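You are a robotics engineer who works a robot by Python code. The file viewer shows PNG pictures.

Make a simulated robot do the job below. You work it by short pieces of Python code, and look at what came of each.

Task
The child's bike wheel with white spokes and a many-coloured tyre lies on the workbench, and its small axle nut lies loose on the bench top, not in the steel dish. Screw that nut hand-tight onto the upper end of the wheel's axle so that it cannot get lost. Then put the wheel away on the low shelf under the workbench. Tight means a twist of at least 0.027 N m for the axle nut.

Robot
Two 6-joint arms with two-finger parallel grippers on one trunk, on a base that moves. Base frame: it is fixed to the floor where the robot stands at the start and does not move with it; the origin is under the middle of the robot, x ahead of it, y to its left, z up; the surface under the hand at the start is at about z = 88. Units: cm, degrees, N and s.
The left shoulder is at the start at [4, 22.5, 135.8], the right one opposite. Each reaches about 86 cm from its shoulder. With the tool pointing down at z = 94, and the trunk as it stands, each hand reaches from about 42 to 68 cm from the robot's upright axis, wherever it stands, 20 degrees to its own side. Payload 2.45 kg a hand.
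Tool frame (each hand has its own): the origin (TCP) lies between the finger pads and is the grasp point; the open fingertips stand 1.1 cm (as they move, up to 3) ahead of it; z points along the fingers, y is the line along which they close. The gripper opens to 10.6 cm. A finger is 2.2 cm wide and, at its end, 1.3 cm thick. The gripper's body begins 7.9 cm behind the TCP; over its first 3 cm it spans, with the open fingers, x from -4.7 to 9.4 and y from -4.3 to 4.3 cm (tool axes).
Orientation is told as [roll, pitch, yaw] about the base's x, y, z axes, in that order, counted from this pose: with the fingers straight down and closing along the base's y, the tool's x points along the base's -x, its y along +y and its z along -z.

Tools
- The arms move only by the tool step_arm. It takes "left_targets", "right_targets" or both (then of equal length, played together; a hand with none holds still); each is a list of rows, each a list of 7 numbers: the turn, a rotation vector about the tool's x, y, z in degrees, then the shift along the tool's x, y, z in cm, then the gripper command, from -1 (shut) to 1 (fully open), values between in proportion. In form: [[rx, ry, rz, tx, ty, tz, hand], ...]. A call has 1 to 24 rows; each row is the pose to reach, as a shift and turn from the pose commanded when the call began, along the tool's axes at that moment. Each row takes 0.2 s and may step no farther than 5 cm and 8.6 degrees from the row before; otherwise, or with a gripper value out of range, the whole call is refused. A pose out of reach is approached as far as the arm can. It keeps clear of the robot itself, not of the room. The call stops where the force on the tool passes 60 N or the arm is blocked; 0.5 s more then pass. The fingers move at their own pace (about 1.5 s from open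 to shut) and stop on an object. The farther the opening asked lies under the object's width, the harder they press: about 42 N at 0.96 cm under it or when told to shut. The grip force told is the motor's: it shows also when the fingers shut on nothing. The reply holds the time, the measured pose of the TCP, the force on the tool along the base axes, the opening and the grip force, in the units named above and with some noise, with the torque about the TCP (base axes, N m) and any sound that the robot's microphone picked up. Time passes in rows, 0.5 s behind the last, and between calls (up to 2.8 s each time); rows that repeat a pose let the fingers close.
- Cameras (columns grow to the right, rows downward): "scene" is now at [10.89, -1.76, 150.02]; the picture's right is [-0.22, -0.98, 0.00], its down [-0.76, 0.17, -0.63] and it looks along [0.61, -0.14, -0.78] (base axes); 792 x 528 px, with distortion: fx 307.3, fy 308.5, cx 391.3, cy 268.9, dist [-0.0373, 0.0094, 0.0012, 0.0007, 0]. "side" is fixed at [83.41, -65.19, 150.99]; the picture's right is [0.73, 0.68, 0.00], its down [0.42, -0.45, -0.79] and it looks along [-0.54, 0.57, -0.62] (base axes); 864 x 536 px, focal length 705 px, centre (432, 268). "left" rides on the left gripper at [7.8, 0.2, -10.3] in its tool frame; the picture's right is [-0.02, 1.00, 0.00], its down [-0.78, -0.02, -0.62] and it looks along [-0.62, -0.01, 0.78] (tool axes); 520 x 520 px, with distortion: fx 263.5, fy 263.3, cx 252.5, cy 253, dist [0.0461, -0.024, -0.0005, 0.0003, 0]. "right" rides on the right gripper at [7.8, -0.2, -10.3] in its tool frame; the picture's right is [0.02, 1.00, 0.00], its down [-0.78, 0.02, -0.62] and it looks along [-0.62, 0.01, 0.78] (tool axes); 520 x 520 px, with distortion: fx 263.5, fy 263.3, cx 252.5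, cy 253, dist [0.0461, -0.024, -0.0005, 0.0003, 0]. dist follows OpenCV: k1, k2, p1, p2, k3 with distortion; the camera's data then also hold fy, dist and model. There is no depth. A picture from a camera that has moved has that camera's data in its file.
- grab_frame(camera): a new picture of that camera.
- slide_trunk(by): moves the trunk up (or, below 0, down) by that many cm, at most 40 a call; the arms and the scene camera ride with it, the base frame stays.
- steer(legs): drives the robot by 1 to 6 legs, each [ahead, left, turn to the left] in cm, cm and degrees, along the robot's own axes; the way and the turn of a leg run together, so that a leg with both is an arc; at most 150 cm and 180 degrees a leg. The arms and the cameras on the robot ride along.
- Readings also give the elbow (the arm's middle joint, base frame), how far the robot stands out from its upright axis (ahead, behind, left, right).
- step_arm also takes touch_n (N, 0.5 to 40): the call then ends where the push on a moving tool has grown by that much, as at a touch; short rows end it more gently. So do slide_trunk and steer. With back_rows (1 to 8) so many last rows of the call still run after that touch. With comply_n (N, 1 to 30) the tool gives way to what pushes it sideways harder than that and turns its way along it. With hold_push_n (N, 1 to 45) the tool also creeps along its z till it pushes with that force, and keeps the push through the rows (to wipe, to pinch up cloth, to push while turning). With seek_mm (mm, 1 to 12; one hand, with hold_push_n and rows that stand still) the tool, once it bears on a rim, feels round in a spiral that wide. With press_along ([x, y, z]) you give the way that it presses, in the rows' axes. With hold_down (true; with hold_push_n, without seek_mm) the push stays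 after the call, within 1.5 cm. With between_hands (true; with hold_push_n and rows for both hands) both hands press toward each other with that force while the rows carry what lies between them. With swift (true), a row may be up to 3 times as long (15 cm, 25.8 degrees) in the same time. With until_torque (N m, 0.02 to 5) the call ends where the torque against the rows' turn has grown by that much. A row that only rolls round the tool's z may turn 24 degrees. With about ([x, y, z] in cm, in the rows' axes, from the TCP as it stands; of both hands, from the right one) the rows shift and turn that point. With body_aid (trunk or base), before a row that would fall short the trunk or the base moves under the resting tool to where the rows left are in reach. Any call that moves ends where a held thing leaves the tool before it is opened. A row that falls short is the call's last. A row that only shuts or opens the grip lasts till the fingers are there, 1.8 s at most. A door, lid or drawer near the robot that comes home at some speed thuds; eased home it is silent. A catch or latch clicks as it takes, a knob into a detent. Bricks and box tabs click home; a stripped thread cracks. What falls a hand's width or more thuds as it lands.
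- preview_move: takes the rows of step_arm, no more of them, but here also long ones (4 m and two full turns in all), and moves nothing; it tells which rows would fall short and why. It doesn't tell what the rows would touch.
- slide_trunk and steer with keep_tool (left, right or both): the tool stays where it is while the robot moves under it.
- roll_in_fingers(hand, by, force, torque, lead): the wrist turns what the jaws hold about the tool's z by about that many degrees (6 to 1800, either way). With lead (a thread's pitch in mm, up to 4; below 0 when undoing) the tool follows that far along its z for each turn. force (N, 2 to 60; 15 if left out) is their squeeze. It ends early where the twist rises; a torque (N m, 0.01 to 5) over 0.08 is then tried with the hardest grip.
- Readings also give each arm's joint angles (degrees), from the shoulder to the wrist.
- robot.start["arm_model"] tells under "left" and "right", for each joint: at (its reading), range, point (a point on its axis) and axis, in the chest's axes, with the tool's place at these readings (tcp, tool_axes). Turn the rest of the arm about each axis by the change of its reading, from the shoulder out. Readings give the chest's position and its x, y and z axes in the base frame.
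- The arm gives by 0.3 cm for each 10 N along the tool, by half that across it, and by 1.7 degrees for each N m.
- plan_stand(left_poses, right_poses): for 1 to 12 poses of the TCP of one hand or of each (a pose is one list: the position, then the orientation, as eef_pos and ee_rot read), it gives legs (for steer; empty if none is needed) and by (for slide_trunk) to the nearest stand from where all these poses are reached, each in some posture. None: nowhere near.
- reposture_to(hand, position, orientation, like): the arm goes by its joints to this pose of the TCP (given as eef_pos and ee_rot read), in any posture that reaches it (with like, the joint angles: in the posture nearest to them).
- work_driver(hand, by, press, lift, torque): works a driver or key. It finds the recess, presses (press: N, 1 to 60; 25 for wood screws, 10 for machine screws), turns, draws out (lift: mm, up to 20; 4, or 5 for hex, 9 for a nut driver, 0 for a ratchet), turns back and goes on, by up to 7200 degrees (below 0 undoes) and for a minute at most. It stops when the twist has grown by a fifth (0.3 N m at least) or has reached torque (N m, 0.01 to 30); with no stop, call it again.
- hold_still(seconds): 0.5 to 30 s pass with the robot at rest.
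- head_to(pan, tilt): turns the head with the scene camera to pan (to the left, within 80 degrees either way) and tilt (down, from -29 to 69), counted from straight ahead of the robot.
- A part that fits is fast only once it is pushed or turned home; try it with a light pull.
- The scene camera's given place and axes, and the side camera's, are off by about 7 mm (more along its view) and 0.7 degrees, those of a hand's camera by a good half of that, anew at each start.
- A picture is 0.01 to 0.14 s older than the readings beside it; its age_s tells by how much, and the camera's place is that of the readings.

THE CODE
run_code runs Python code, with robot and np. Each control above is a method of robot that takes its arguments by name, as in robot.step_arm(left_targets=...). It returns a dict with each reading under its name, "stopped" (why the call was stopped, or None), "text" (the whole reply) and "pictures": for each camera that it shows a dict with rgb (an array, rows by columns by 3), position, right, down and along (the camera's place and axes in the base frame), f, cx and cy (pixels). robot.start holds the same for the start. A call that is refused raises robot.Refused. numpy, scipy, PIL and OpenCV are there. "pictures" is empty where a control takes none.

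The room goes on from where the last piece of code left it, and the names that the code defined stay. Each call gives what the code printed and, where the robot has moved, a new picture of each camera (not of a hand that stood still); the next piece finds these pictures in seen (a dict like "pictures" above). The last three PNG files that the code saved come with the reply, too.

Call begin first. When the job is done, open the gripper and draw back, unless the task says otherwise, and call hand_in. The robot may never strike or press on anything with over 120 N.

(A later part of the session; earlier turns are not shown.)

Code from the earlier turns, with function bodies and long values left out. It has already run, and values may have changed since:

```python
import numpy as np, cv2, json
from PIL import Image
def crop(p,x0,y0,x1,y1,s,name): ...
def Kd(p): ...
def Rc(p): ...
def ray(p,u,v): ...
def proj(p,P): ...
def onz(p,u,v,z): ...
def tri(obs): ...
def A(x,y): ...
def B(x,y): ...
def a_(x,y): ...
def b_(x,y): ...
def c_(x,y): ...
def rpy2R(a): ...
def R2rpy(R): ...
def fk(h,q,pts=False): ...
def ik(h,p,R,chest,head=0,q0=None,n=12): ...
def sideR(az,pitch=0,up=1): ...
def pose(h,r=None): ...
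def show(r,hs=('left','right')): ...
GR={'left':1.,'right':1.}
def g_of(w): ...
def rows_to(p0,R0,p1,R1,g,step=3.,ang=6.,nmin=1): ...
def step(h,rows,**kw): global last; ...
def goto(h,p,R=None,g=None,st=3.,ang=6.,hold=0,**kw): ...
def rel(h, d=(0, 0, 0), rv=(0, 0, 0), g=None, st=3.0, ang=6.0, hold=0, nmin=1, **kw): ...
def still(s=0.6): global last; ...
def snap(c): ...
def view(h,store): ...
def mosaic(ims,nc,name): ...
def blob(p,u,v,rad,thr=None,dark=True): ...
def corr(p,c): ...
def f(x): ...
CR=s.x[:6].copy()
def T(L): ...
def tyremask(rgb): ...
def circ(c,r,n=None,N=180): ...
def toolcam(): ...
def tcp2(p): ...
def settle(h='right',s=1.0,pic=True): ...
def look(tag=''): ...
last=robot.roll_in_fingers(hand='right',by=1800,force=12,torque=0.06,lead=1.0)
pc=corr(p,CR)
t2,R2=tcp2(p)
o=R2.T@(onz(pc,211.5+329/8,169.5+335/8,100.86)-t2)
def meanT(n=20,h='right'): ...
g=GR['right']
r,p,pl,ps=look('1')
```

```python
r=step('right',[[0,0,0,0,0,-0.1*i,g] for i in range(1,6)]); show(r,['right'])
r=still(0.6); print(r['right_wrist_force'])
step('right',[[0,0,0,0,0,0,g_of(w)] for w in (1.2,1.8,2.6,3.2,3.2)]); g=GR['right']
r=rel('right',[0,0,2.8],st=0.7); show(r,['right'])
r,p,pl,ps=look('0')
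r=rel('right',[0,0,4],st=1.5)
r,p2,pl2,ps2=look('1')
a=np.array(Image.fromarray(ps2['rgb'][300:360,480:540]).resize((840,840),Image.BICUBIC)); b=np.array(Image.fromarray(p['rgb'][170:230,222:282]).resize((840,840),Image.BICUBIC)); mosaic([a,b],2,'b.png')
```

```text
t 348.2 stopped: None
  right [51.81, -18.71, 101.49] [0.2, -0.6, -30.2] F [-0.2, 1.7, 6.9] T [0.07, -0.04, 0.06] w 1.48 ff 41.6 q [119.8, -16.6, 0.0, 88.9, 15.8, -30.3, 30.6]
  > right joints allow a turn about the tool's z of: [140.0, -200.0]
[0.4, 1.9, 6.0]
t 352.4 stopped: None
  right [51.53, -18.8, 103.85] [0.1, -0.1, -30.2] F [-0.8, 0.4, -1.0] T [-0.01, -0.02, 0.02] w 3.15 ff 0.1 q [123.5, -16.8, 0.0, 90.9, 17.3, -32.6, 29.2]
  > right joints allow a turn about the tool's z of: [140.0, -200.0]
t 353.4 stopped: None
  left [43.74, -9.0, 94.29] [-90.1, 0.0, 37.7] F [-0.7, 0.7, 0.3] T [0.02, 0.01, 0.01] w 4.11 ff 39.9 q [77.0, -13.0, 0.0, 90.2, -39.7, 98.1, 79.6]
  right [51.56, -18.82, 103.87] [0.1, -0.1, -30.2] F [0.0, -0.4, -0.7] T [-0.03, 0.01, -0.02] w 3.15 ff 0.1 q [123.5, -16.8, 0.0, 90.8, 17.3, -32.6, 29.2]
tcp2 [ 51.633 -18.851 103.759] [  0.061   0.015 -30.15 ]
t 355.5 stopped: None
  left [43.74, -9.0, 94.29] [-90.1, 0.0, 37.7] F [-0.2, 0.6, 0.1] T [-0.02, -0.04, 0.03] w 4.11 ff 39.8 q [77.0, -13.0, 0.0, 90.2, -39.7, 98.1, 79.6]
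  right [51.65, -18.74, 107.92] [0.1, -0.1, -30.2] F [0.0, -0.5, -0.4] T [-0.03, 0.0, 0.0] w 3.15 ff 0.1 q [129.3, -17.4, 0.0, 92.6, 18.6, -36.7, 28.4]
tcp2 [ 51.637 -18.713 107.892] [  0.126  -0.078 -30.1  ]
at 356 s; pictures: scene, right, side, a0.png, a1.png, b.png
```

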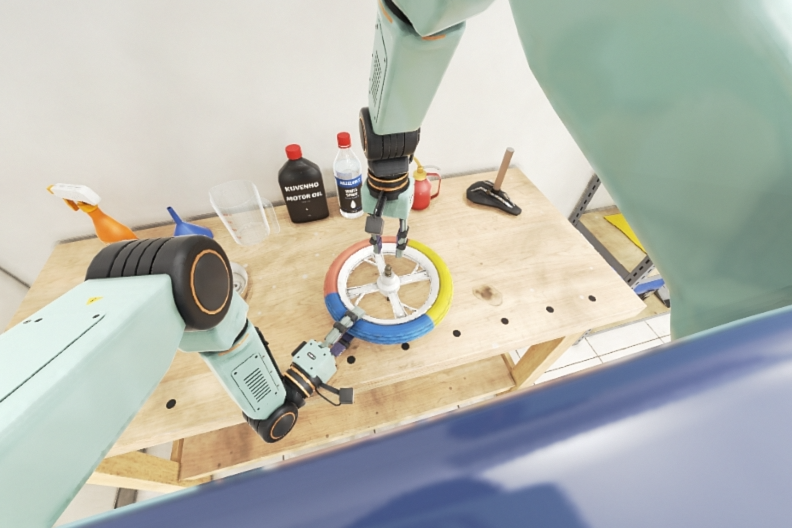

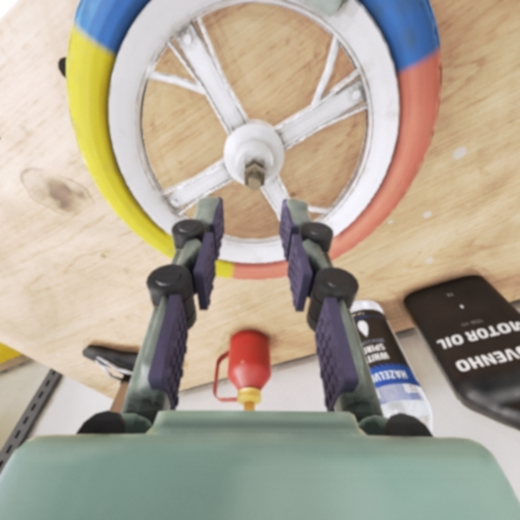

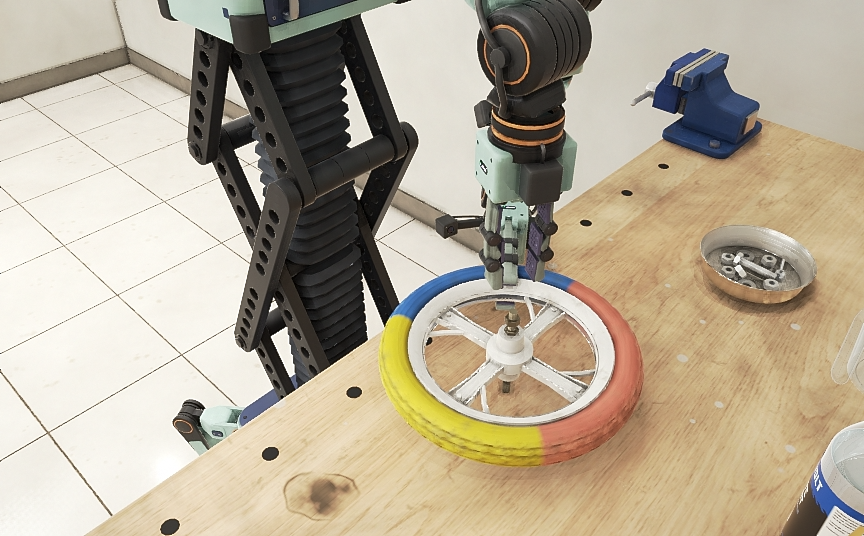

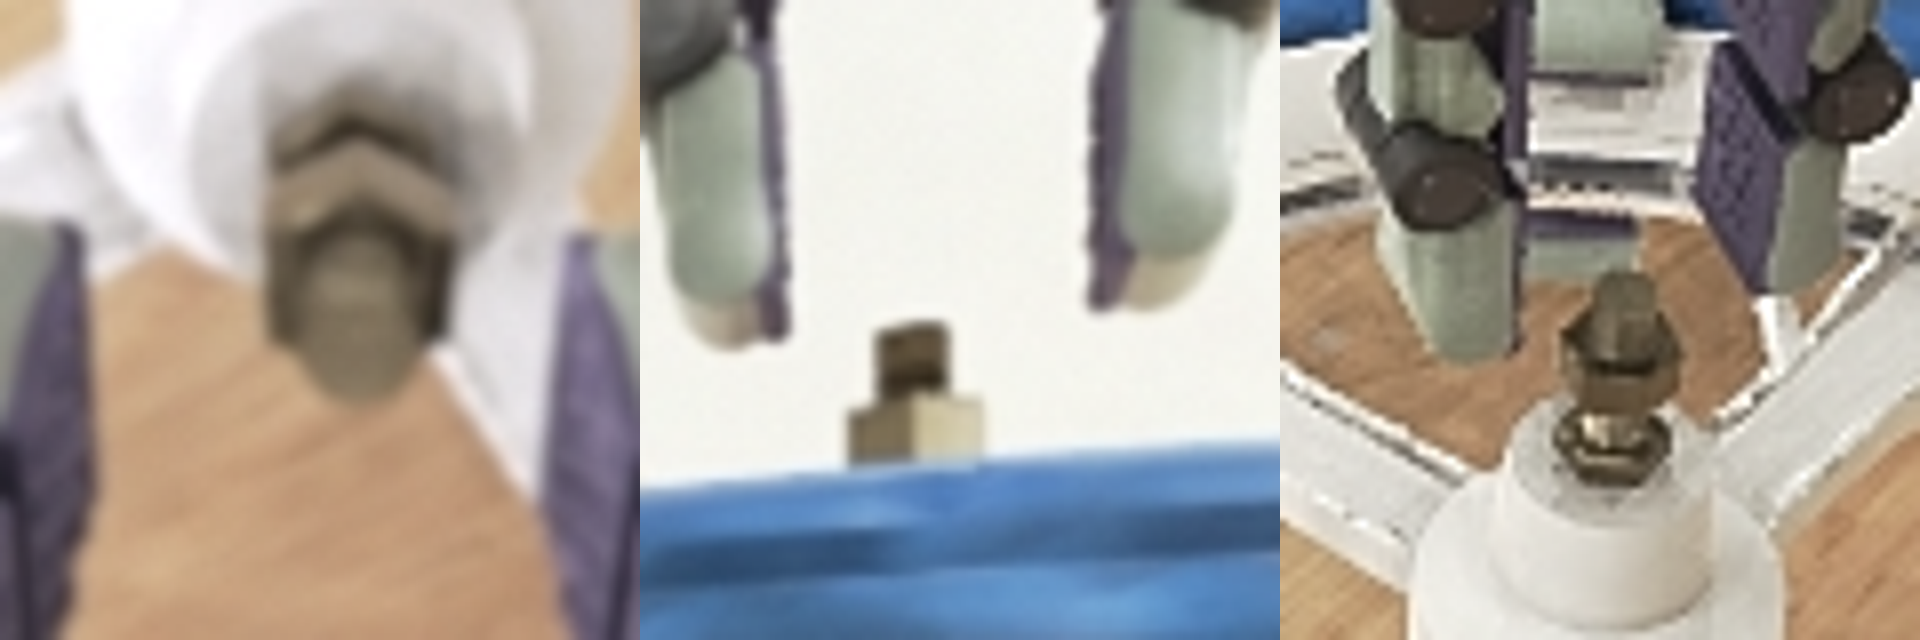

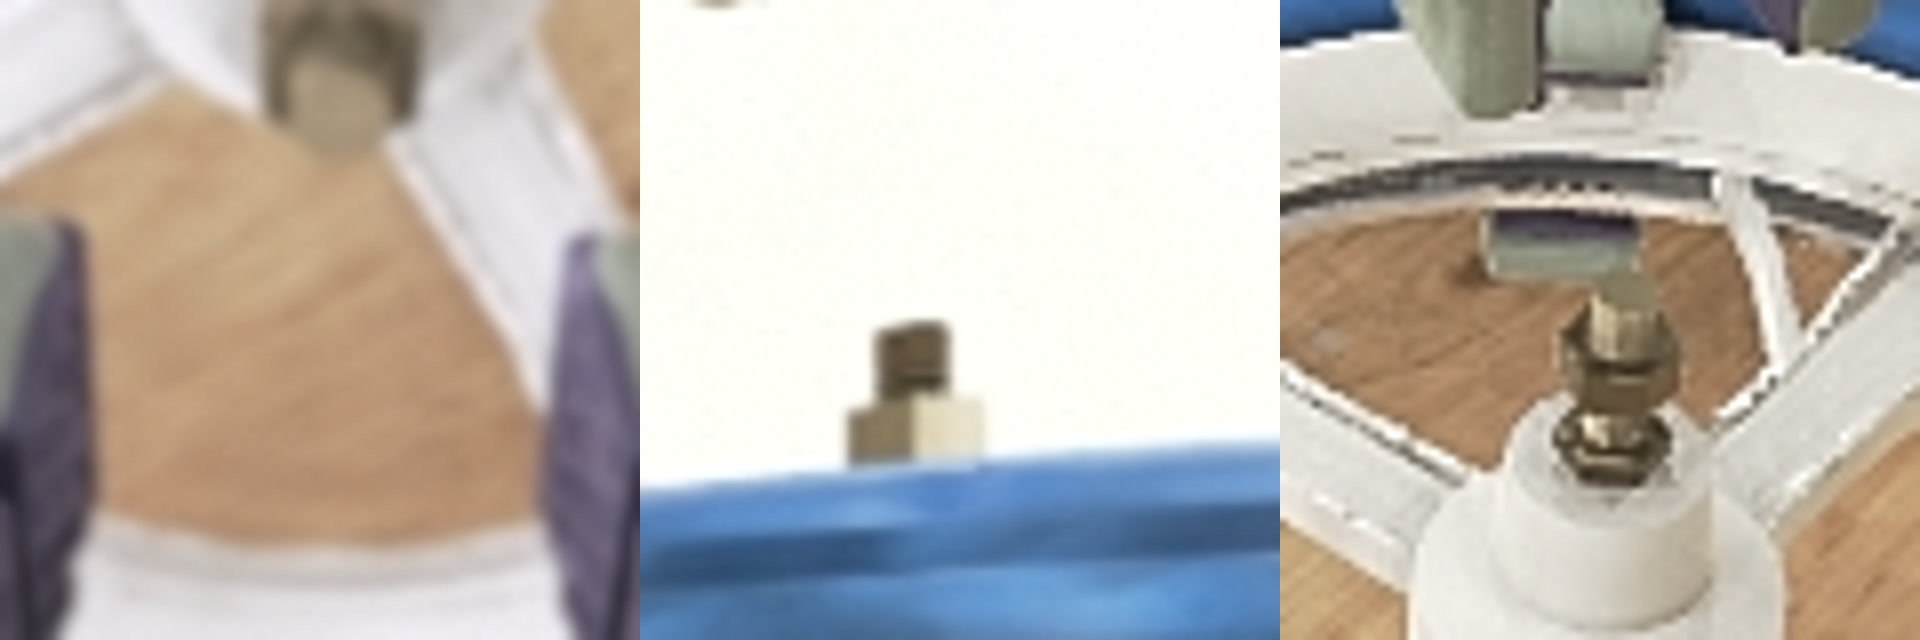

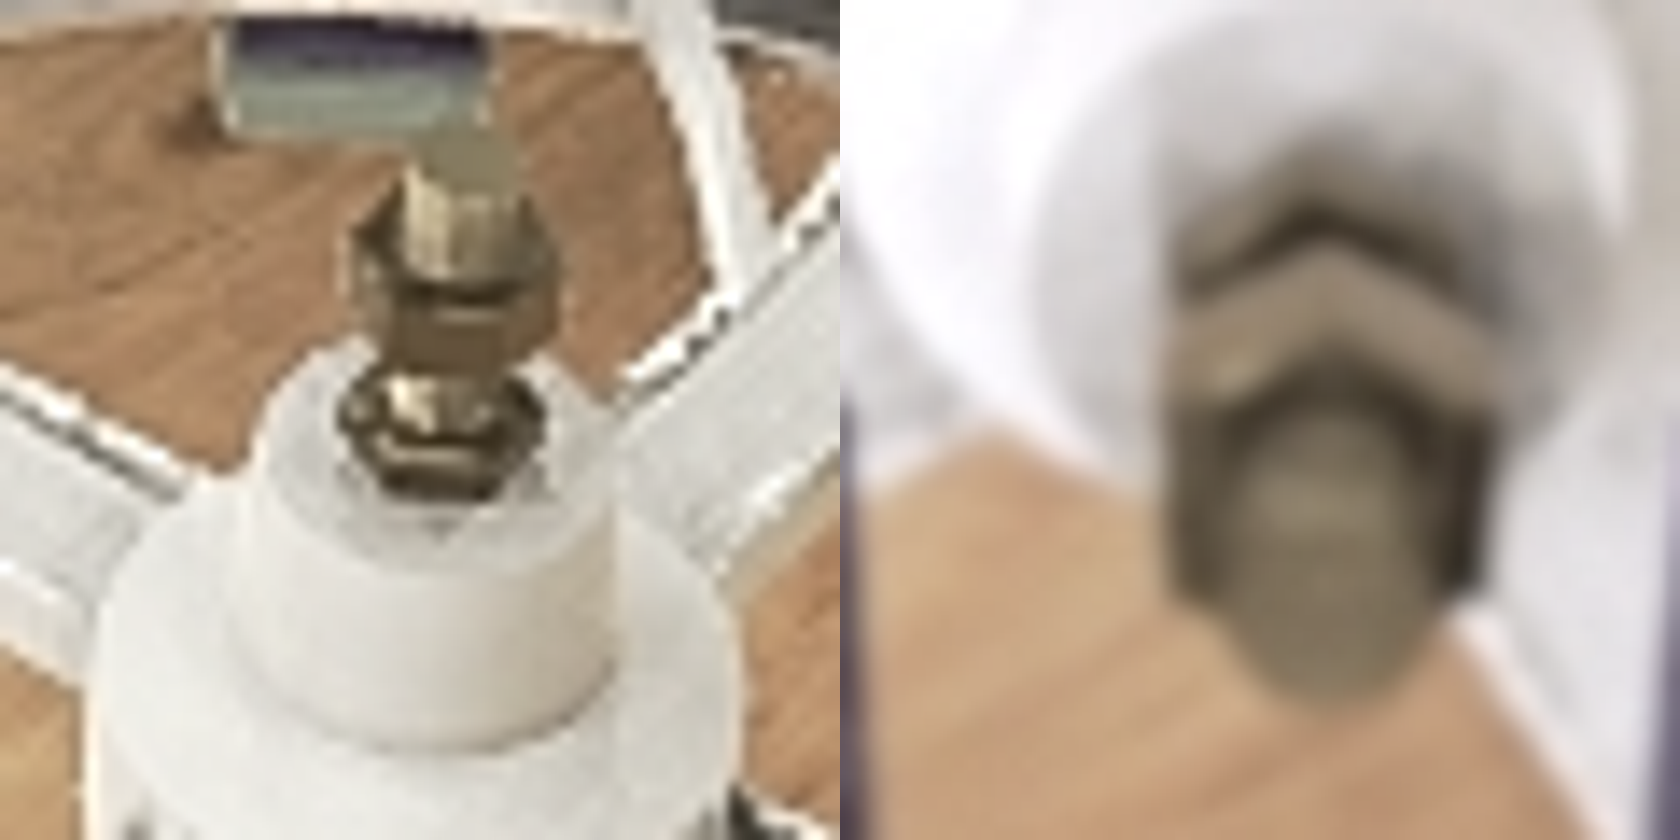

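```python
pc=corr(p,CR); t2_,R2_=tcp2(p); AX2=onz(pc,211.5+360/8,169.5+352/8,100.75); print(AX2)
r=goto('right',[AX2[0],AX2[1],104.0],rpy2R([0,0,-30.2]),g=g_of(2.4),st=1,hold=2)
r,p,pl,ps=look('0')
```

```text
[ 51.835 -18.626 100.75 ]
t 357.8 stopped: None
  left [43.74, -9.0, 94.29] [-90.1, 0.0, 37.7] F [0.4, 0.2, -0.6] T [0.04, 0.02, -0.01] w 4.11 ff 39.6 q [77.0, -13.0, 0.0, 90.2, -39.7, 98.1, 79.6]
  right [51.86, -18.7, 103.92] [0.1, -0.1, -30.2] F [0.9, 0.9, 0.1] T [0.01, -0.01, 0.0] w 2.37 ff 0.2 q [123.3, -16.9, 0.0, 90.2, 17.1, -33.0, 29.5]
tcp2 [ 51.767 -18.666 103.893] [  0.001  -0.017 -30.091]
at 358 s; pictures: scene, right, side, a0.png
```

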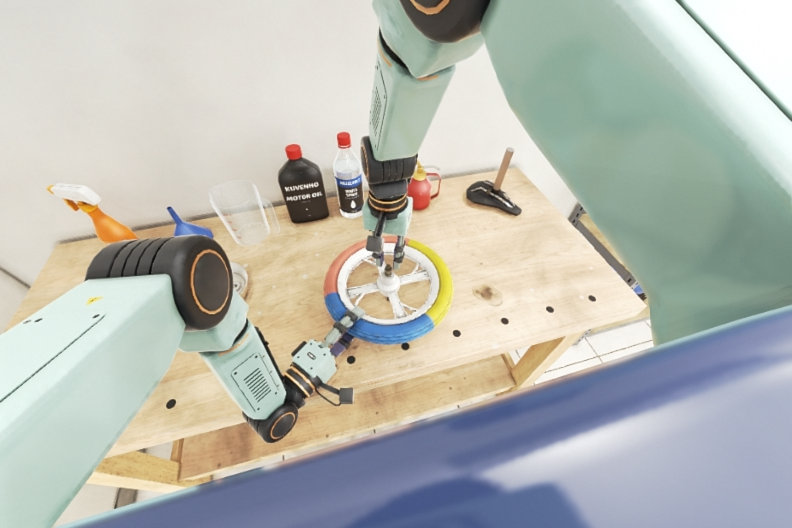

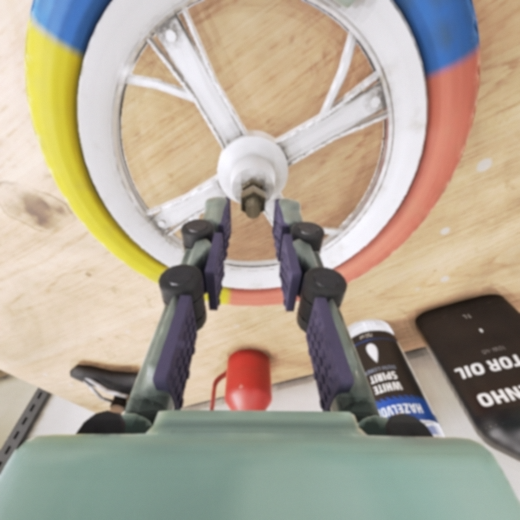

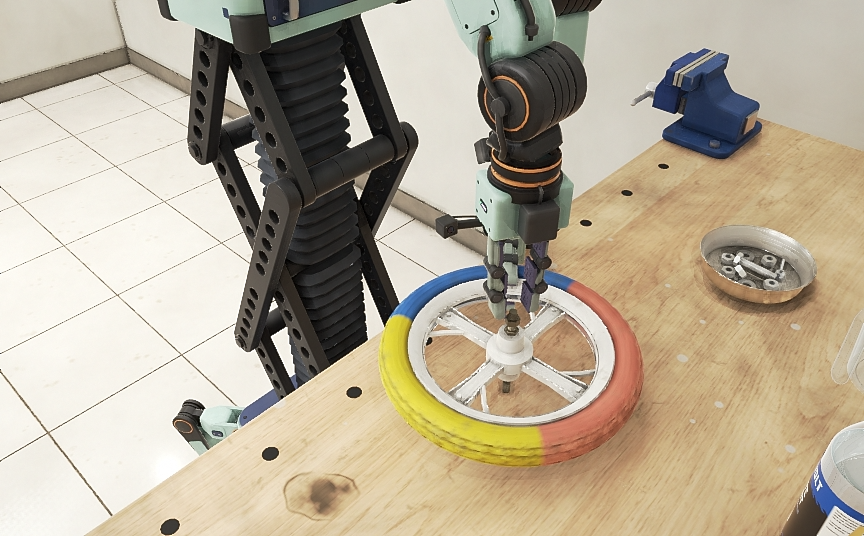

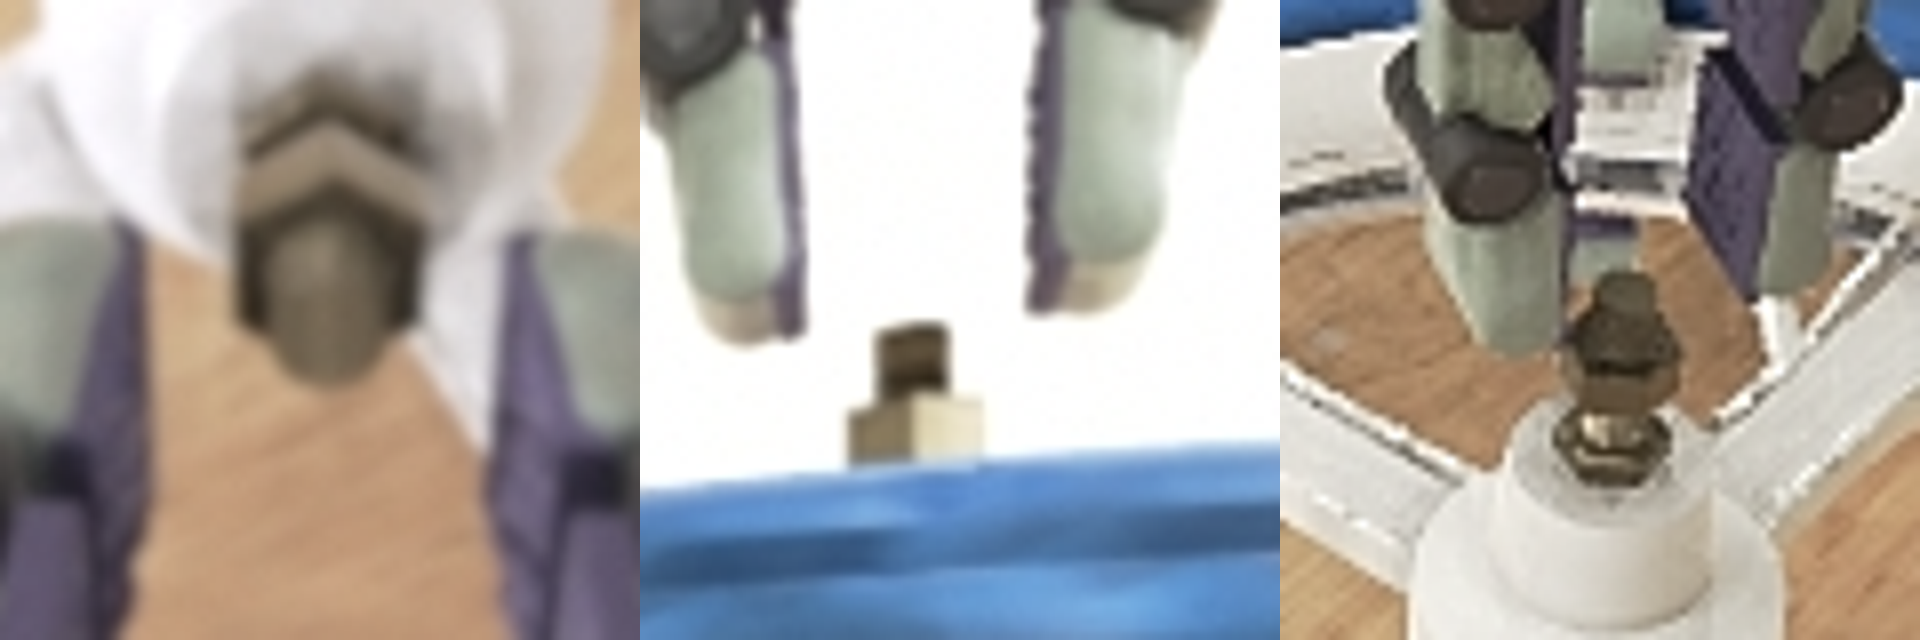

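```python
g=GR['right']
pc=corr(p,CR); t2,R2=tcp2(p); o=R2.T@(onz(pc,211.5+330/8,169.5+335/8,100.75)-t2); print(o)
step('right',[[0,0,0,o[0]*0.7,o[1]*0.7,z,g] for z in (0.6,1.2,1.7,2.1,2.1)])
step('right',[[0,0,0,0,0,0,g_of(w)] for w in (1.9,1.5,1.15,0.8,0.3,0.3,0.3)]); g=GR['right']
r=step('right',[[0,0,0,0,0,0,g]]*8,hold_push_n=5); show(r,['right'])
r,p,pl,ps=look('0'); T1=meanT(12)
r=step('right',[[0,0,-25/15*i,0,0,0,g] for i in range(1,16)],hold_push_n=5); show(r,['right'])
T2=meanT(20); r,p,pl,ps=look('1')
```

```text
[-0.003  0.076  3.143]
t 362.6 stopped: None
  right [51.9, -18.77, 101.78] [0.2, -0.1, -30.2] F [-0.4, -0.2, 4.4] T [0.01, 0.0, -0.01] w 1.51 ff 26.6 q [120.1, -16.5, 0.0, 88.7, 16.1, -31.2, 30.3]
  > right joints allow a turn about the tool's z of: [140.0, -200.0]
t 363.6 stopped: None
  left [43.73, -9.01, 94.3] [-89.9, 0.1, 37.7] F [1.3, -0.5, 0.0] T [-0.05, -0.03, 0.07] w 4.11 ff 39.6 q [77.0, -13.0, 0.0, 90.2, -39.6, 98.1, 79.7]
  right [51.9, -18.77, 101.78] [0.1, -0.1, -30.2] F [0.2, 0.9, 4.5] T [0.0, -0.01, 0.02] w 1.51 ff 27.1 q [120.1, -16.5, 0.0, 88.7, 16.1, -31.2, 30.3]
tcp2 [ 51.858 -18.615 101.689] [  0.221  -0.129 -30.03 ]
T [ 0.002  0.002 -0.008] +- [0.008 0.006 0.006] F [-0.62  0.02  4.52] TL [-0.002  0.042  0.036]
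t 373.2 stopped: None
  right [51.9, -18.77, 101.78] [0.0, -0.3, -5.4] F [-1.0, 0.1, 6.9] T [0.02, 0.01, -0.03] w 1.51 ff 26.7 q [120.1, -16.6, 0.0, 88.8, 16.0, -31.0, 5.8]
  > right joints allow a turn about the tool's z of: [160.0, -180.0]
T [-0.01   0.017 -0.007] +- [0.005 0.004 0.004] F [-1.13  0.06  6.47] TL [-0.009  0.065  0.05 ]
t 384.4 stopped: None
  left [43.73, -9.03, 94.31] [-89.9, 0.1, 37.7] F [1.5, -0.9, 0.1] T [-0.04, 0.05, 0.04] w 4.11 ff 40.0 q [77.0, -13.1, 0.0, 90.2, -39.6, 98.0, 79.7]
  right [51.8, -18.64, 101.77] [0.0, -0.3, -5.3] F [-0.7, 0.2, 5.7] T [0.02, 0.01, -0.03] w 1.51 ff 26.4 q [120.1, -16.6, 0.0, 88.8, 16.1, -31.0, 5.7]
tcp2 [ 51.867 -18.613 101.694] [-0.061 -0.314 -5.36 ]
at 384 s; pictures: scene, right, side, a0.png, a1.png
```

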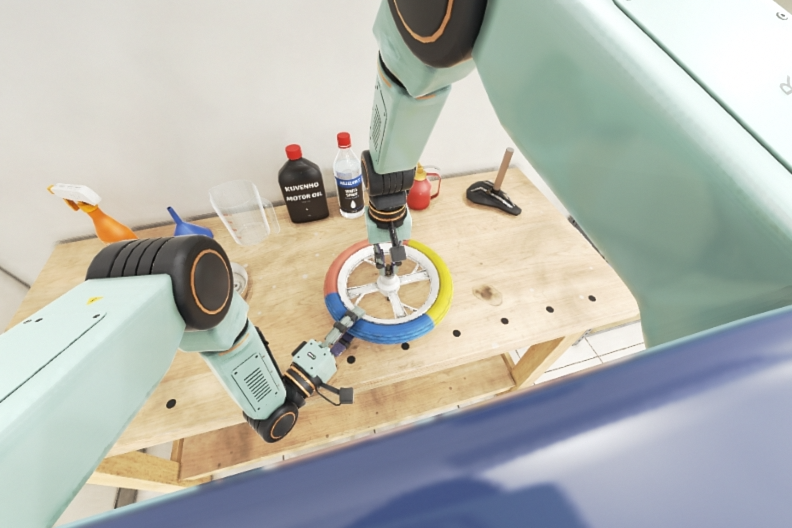

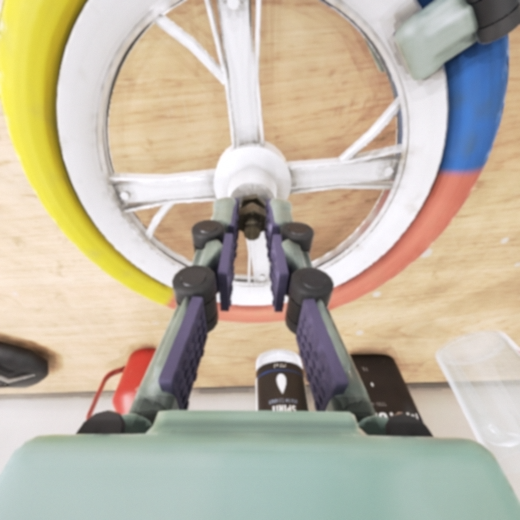

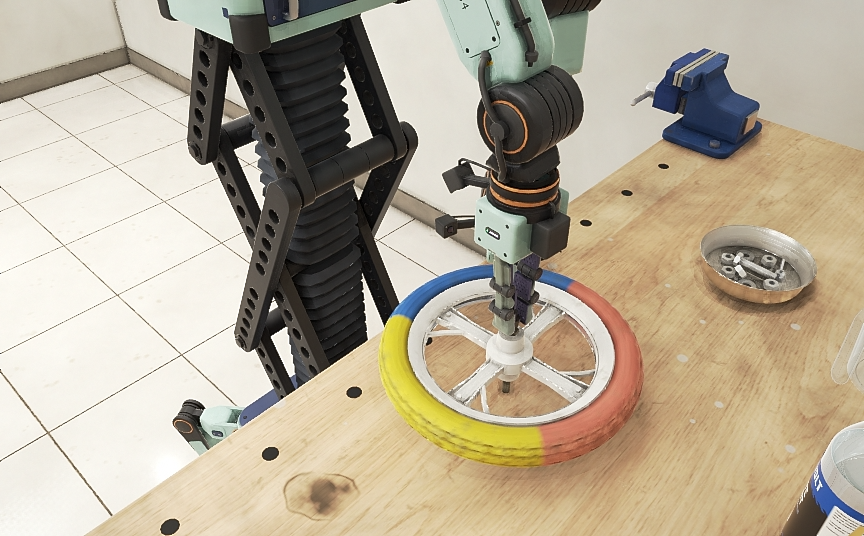

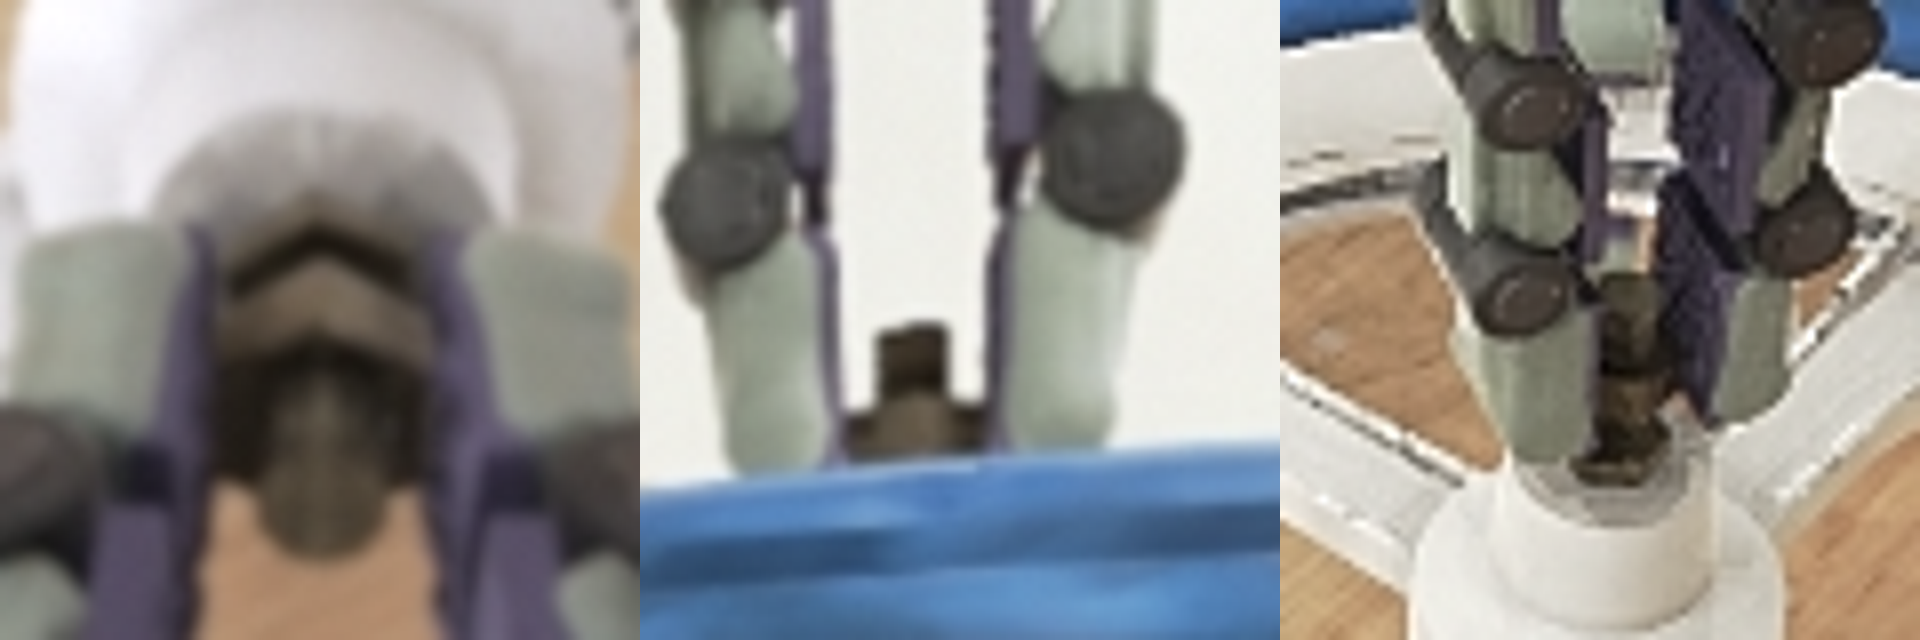

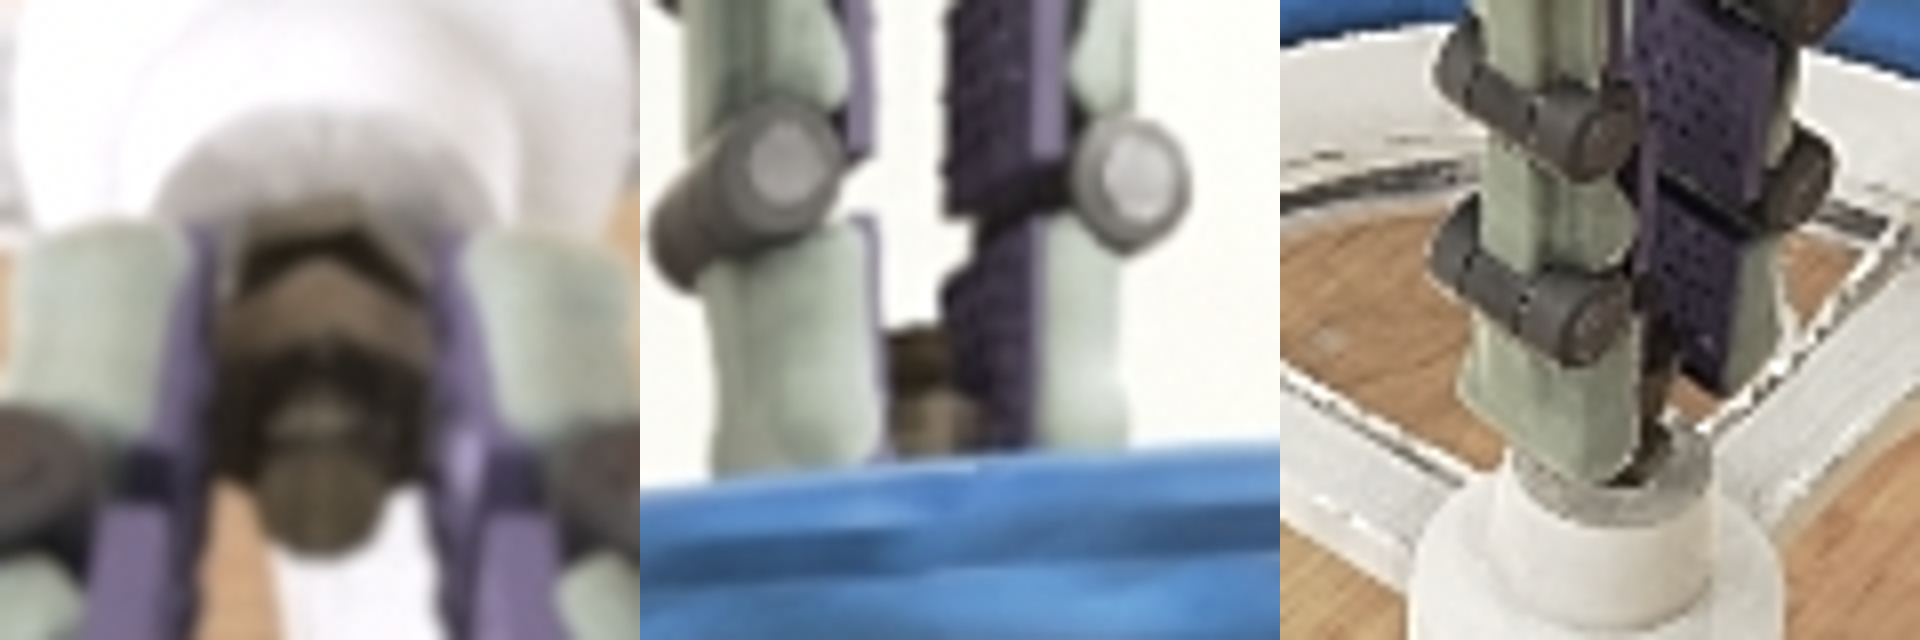

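```python
g=-1.
step('right',[[0,0,0,0,0,0,g]]*4)
r=step('right',[[0,0,0,0,0,0,g]]*10,hold_push_n=20); show(r,['right'])
def mT(n=12):
    Ts=[];Fs=[];Y=[]
    for i in range(n):
        r=still(0.5); Ts.append(r['right_ft_torque'][2]); Fs.append(r['right_wrist_force'][2]); Y.append(r['right_ee_rot'][2])
    return np.mean(Y),np.mean(Ts),np.mean(Fs)
strip=[]
def rec(tag,n=12):
    y,t,f_=mT(n); p=snap('right'); im=np.array(Image.fromarray(p['rgb'][186:222,234:270]).resize((288,288),Image.BICUBIC))
    im=np.ascontiguousarray(np.clip((im/255.)**0.7*255,0,255).astype(np.uint8)); cv2.putText(im,'%.1f %.3f'%(y,t),(5,20),0,0.7,(255,0,0),2); strip.append(im); print(tag,'yaw %.1f Tz %.3f Fz %.1f'%(y,t,f_)); return y,t,f_
rec('start')
for d in [6,6,3,2,2,2,1.5,1.5,1.5,1.5,1.5,2,3]:
    step('right',[[0,0,d/2,0,0,0,g],[0,0,d,0,0,0,g]]); y,t,f_=rec(d)
mosaic(strip,5,'a.png')
```

```text
t 387.7 stopped: None
  right [51.86, -18.54, 101.09] [0.1, -0.5, -5.4] F [-0.9, -1.2, 16.3] T [-0.06, 0.06, 0.0] w 1.48 ff 25.4 q [119.2, -16.5, 0.0, 88.3, 15.7, -30.3, 6.0]
  > right joints allow a turn about the tool's z of: [160.0, -180.0]
start yaw -5.5 Tz -0.009 Fz 16.2
6 yaw -11.5 Tz 0.006 Fz 16.8
6 yaw -17.2 Tz 0.019 Fz 16.4
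3 yaw -20.3 Tz 0.030 Fz 16.3
2 yaw -22.2 Tz 0.034 Fz 14.2
2 yaw -24.3 Tz 0.031 Fz 14.7
2 yaw -26.3 Tz 0.024 Fz 15.2
1.5 yaw -27.9 Tz 0.030 Fz 16.5
1.5 yaw -29.4 Tz 0.047 Fz 14.6
1.5 yaw -30.7 Tz 0.049 Fz 14.5
1.5 yaw -32.3 Tz 0.051 Fz 14.6
1.5 yaw -33.7 Tz 0.043 Fz 14.4
2 yaw -35.6 Tz 0.036 Fz 14.3
3 yaw -38.7 Tz 0.061 Fz 14.0
at 484 s; pictures: scene, right, side, a.png
```

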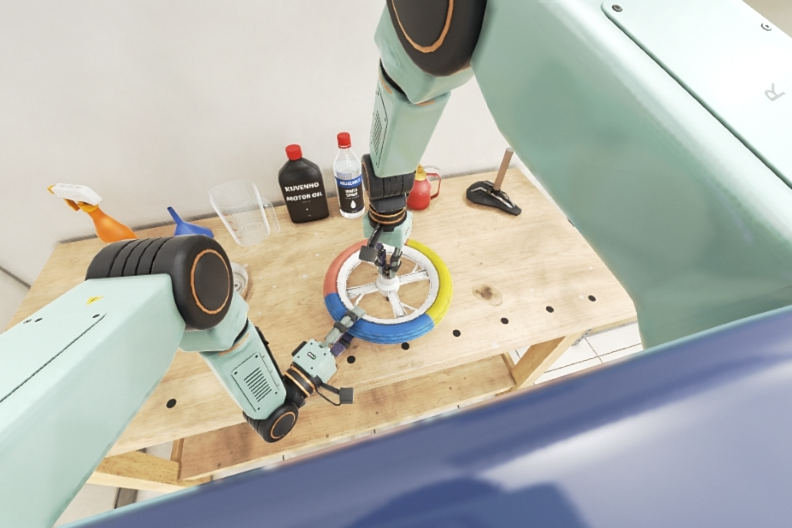

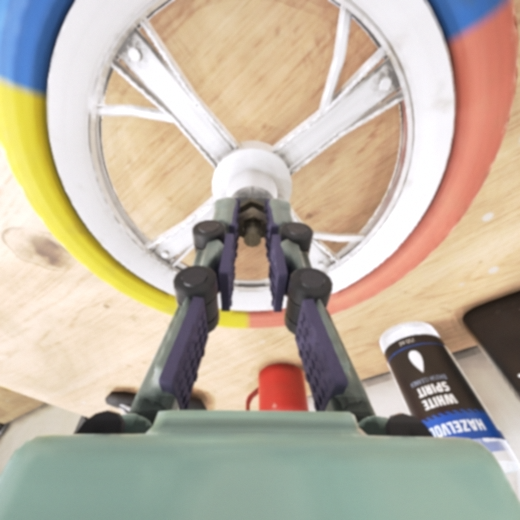

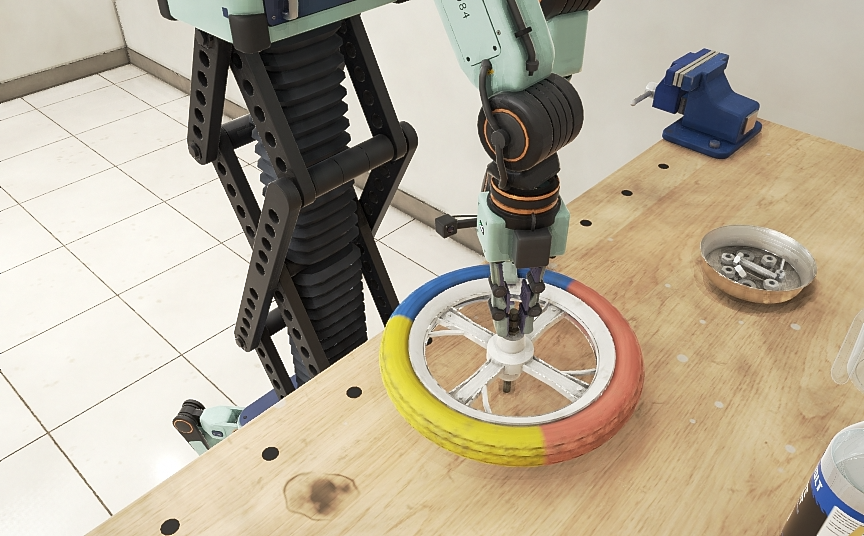

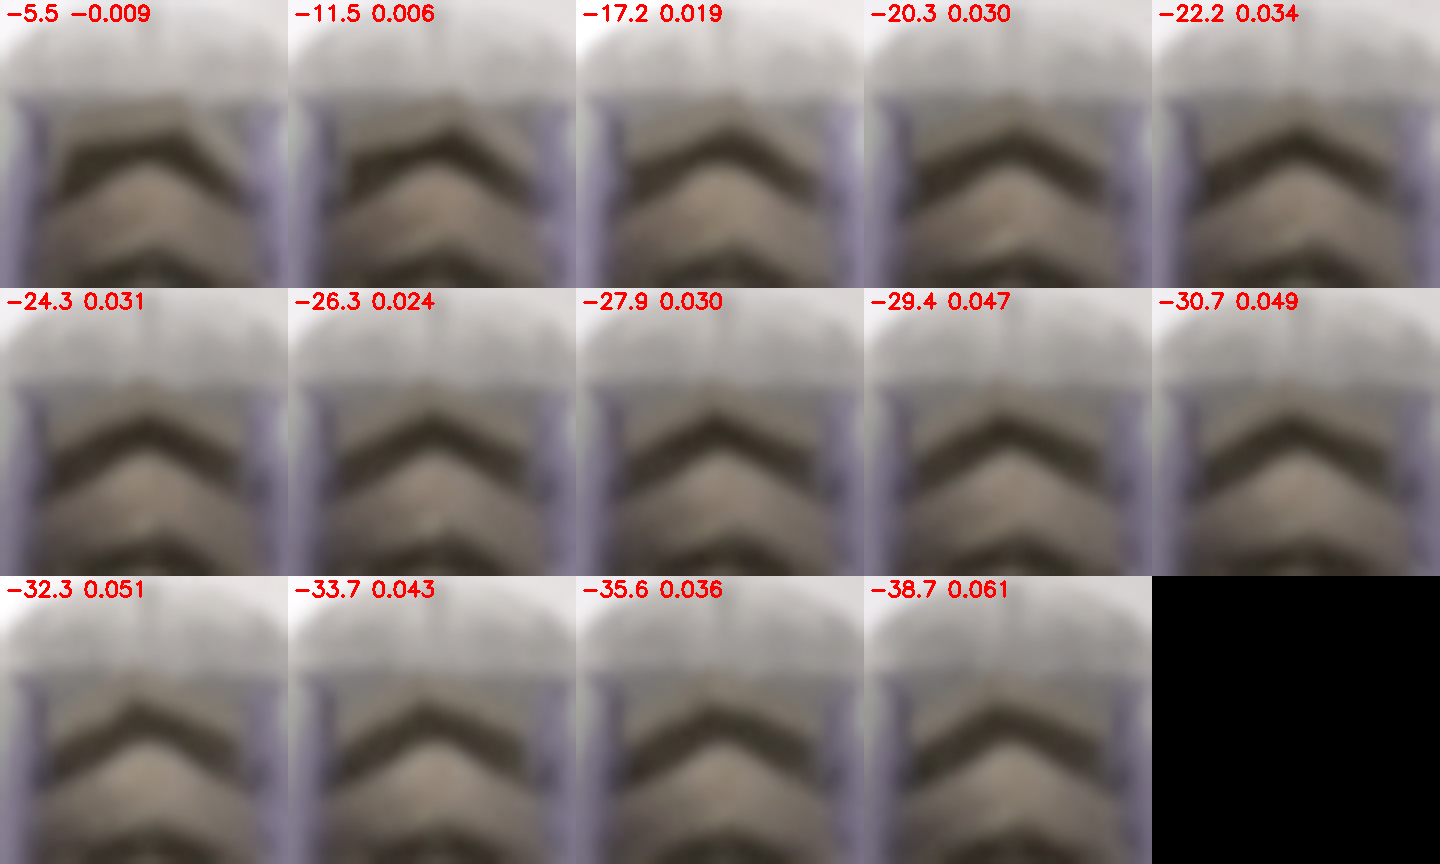

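```python
r=step('right',[[0,0,0,0,0,-0.1*i,g] for i in range(1,5)]); r=still(0.6); print(r['right_wrist_force'])
step('right',[[0,0,0,0,0,0,g_of(2.4)]]*4); g=GR['right']
r,p=settle(); t2,R2=tcp2(p); print(t2,r['right_eef_pos'])
rel('right',[0,0,101.9-(t2[2]+r['right_eef_pos'][2])/2],hold=1)
r,p,pl,ps=look('0')
g=-1.; r=step('right',[[0,0,0,0,0,0,g]]*6); r=still(1); show(r,['right'])
```

```text
[0.4, -1.6, 5.7]
[ 51.83  -18.533 101.079] [51.95, -18.6, 101.06]
t 490.2 stopped: None
  left [43.71, -8.98, 94.3] [-90.0, 0.2, 37.6] F [-1.3, -0.3, 0.7] T [-0.01, 0.04, -0.03] w 4.11 ff 40.0 q [77.1, -12.9, 0.0, 90.3, -39.9, 98.1, 79.6]
  right [51.82, -18.62, 101.71] [0.2, -0.2, -38.8] F [0.5, 0.6, -0.1] T [0.01, 0.04, -0.04] w 2.37 ff 0.0 q [120.1, -16.6, 0.0, 89.0, 16.1, -30.8, 39.0]
tcp2 [ 51.869 -18.668 101.746] [  0.055  -0.18  -38.775]
t 493.2 stopped: None
  right [51.79, -18.56, 101.66] [0.3, -0.2, -38.8] F [1.0, 1.2, 0.1] T [0.06, -0.05, 0.0] w 1.48 ff 42.3 q [120.1, -16.6, 0.0, 89.1, 16.2, -30.7, 38.9]
at 493 s; pictures: scene, right, side, a0.png
```

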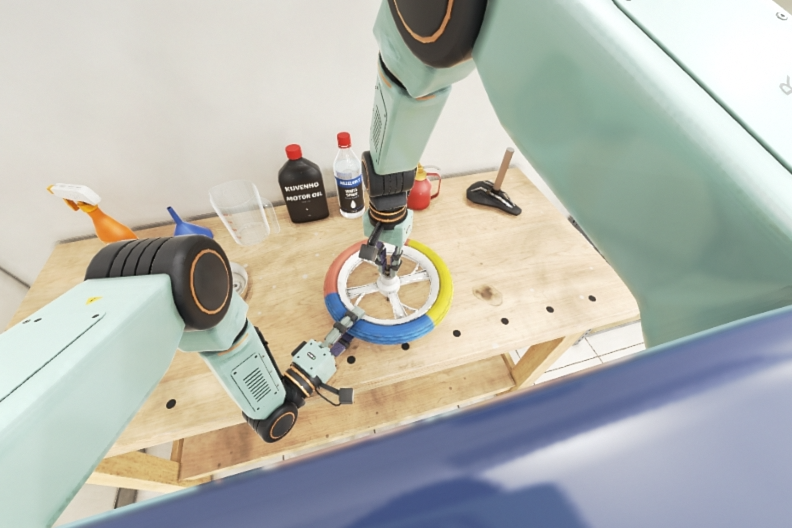

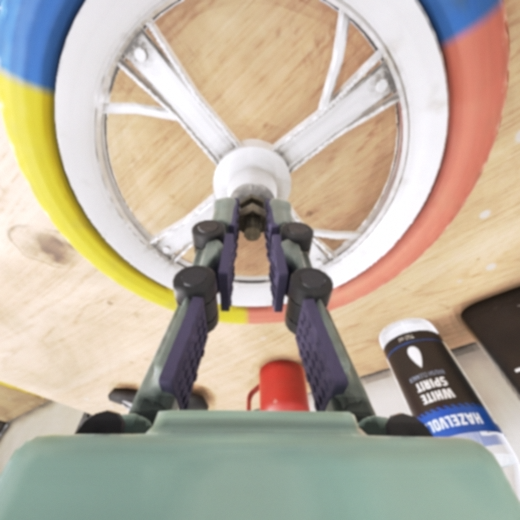

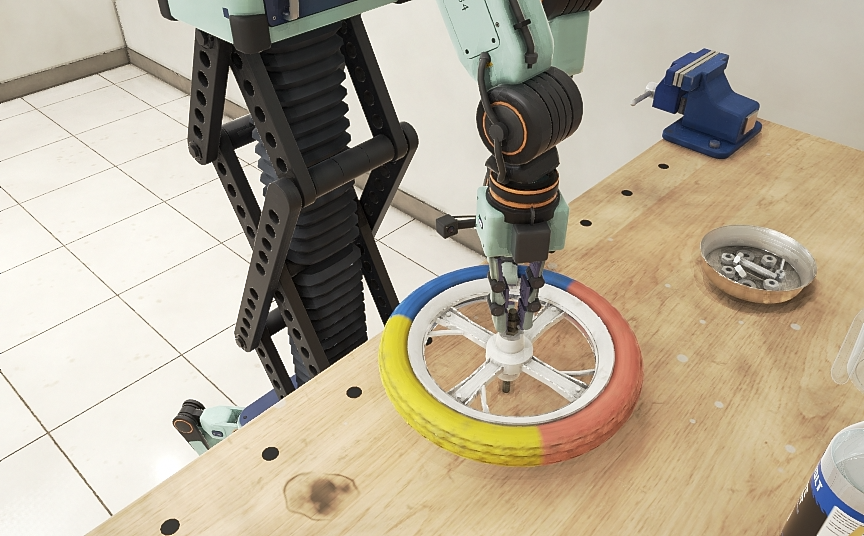

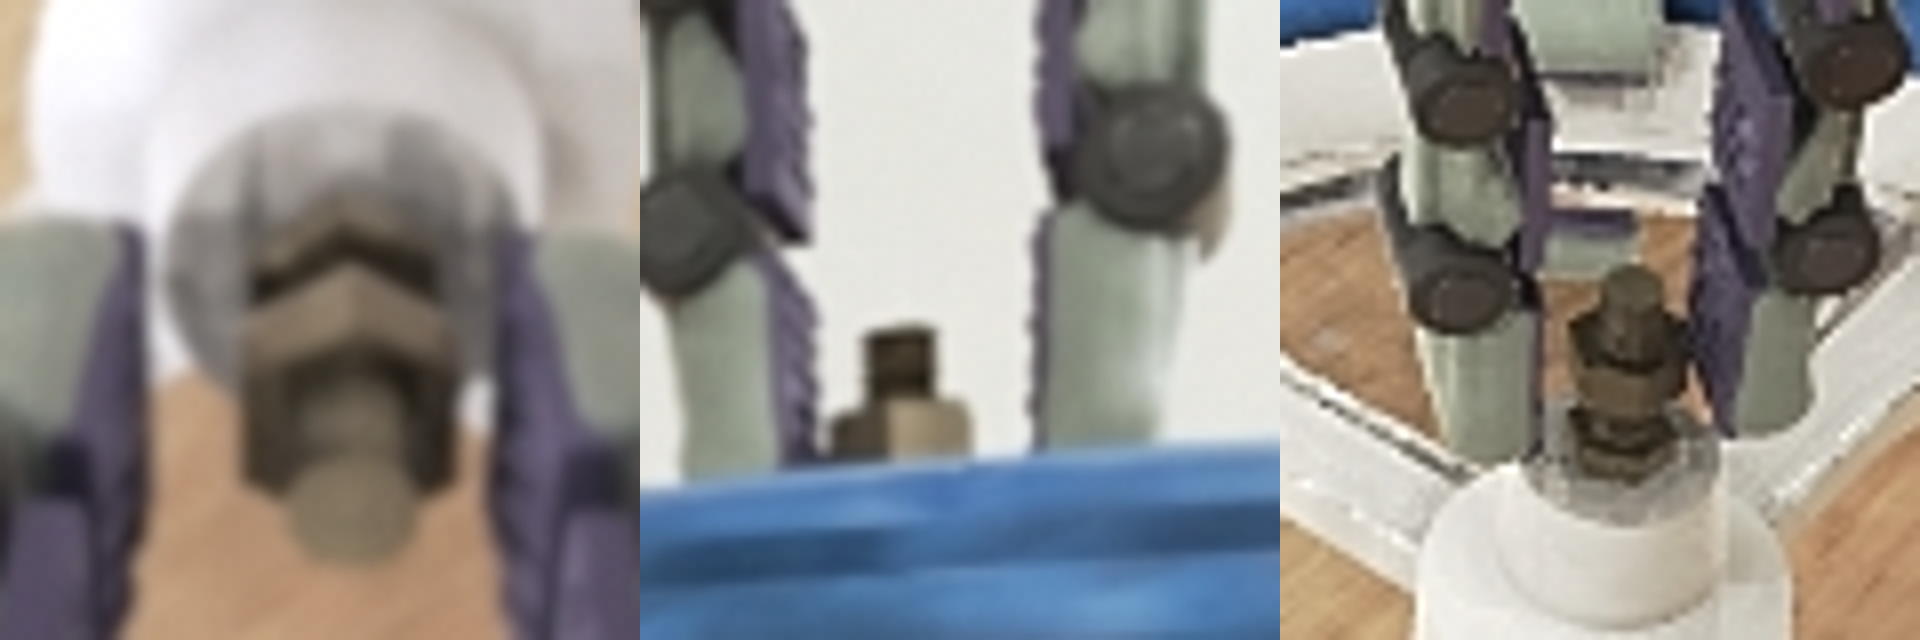

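```python
r=step('right',[[0,0,0,0,0,0,g]]*10,hold_push_n=22); show(r,['right'])
strip=[]; rec('start')
for d in [2,2,2,2,2,2,2,3,3]:
    r=step('right',[[0,0,d/2,0,0,0,g],[0,0,d,0,0,0,g]])
    if 'crack' in r['text'] or r['stopped']: print(r['text']); break
    y,t,f_=rec(d)
    if t>0.08: break
mosaic(strip,5,'a.png'); show(last)
```

```text
t 495.5 stopped: None
  right [51.76, -18.69, 101.43] [0.3, -0.4, -38.8] F [-2.1, 1.2, 21.0] T [-0.02, 0.05, 0.0] w 1.48 ff 41.8 q [119.5, -16.4, 0.0, 88.5, 15.8, -30.4, 39.2]
  > right joints allow a turn about the tool's z of: [130.0, -210.0]
start yaw -38.8 Tz -0.002 Fz 20.4
2 yaw -40.6 Tz 0.069 Fz 18.1
2 yaw -42.9 Tz 0.090 Fz 18.4
t 515.4 stopped: None
  left [43.7, -9.03, 94.35] [-89.9, 0.0, 37.8] F [2.8, -1.9, -0.2] T [0.11, 0.07, 0.08] w 4.11 ff 39.4 q [77.1, -13.1, 0.0, 90.3, -39.4, 97.9, 79.7]
  right [51.76, -18.65, 101.29] [0.3, -0.5, -42.9] F [-1.2, 1.8, 17.6] T [0.04, 0.03, 0.08] w 1.48 ff 41.6 q [119.2, -16.4, 0.0, 88.3, 15.6, -30.5, 43.4]
at 515 s; pictures: scene, right, side, a.png
```

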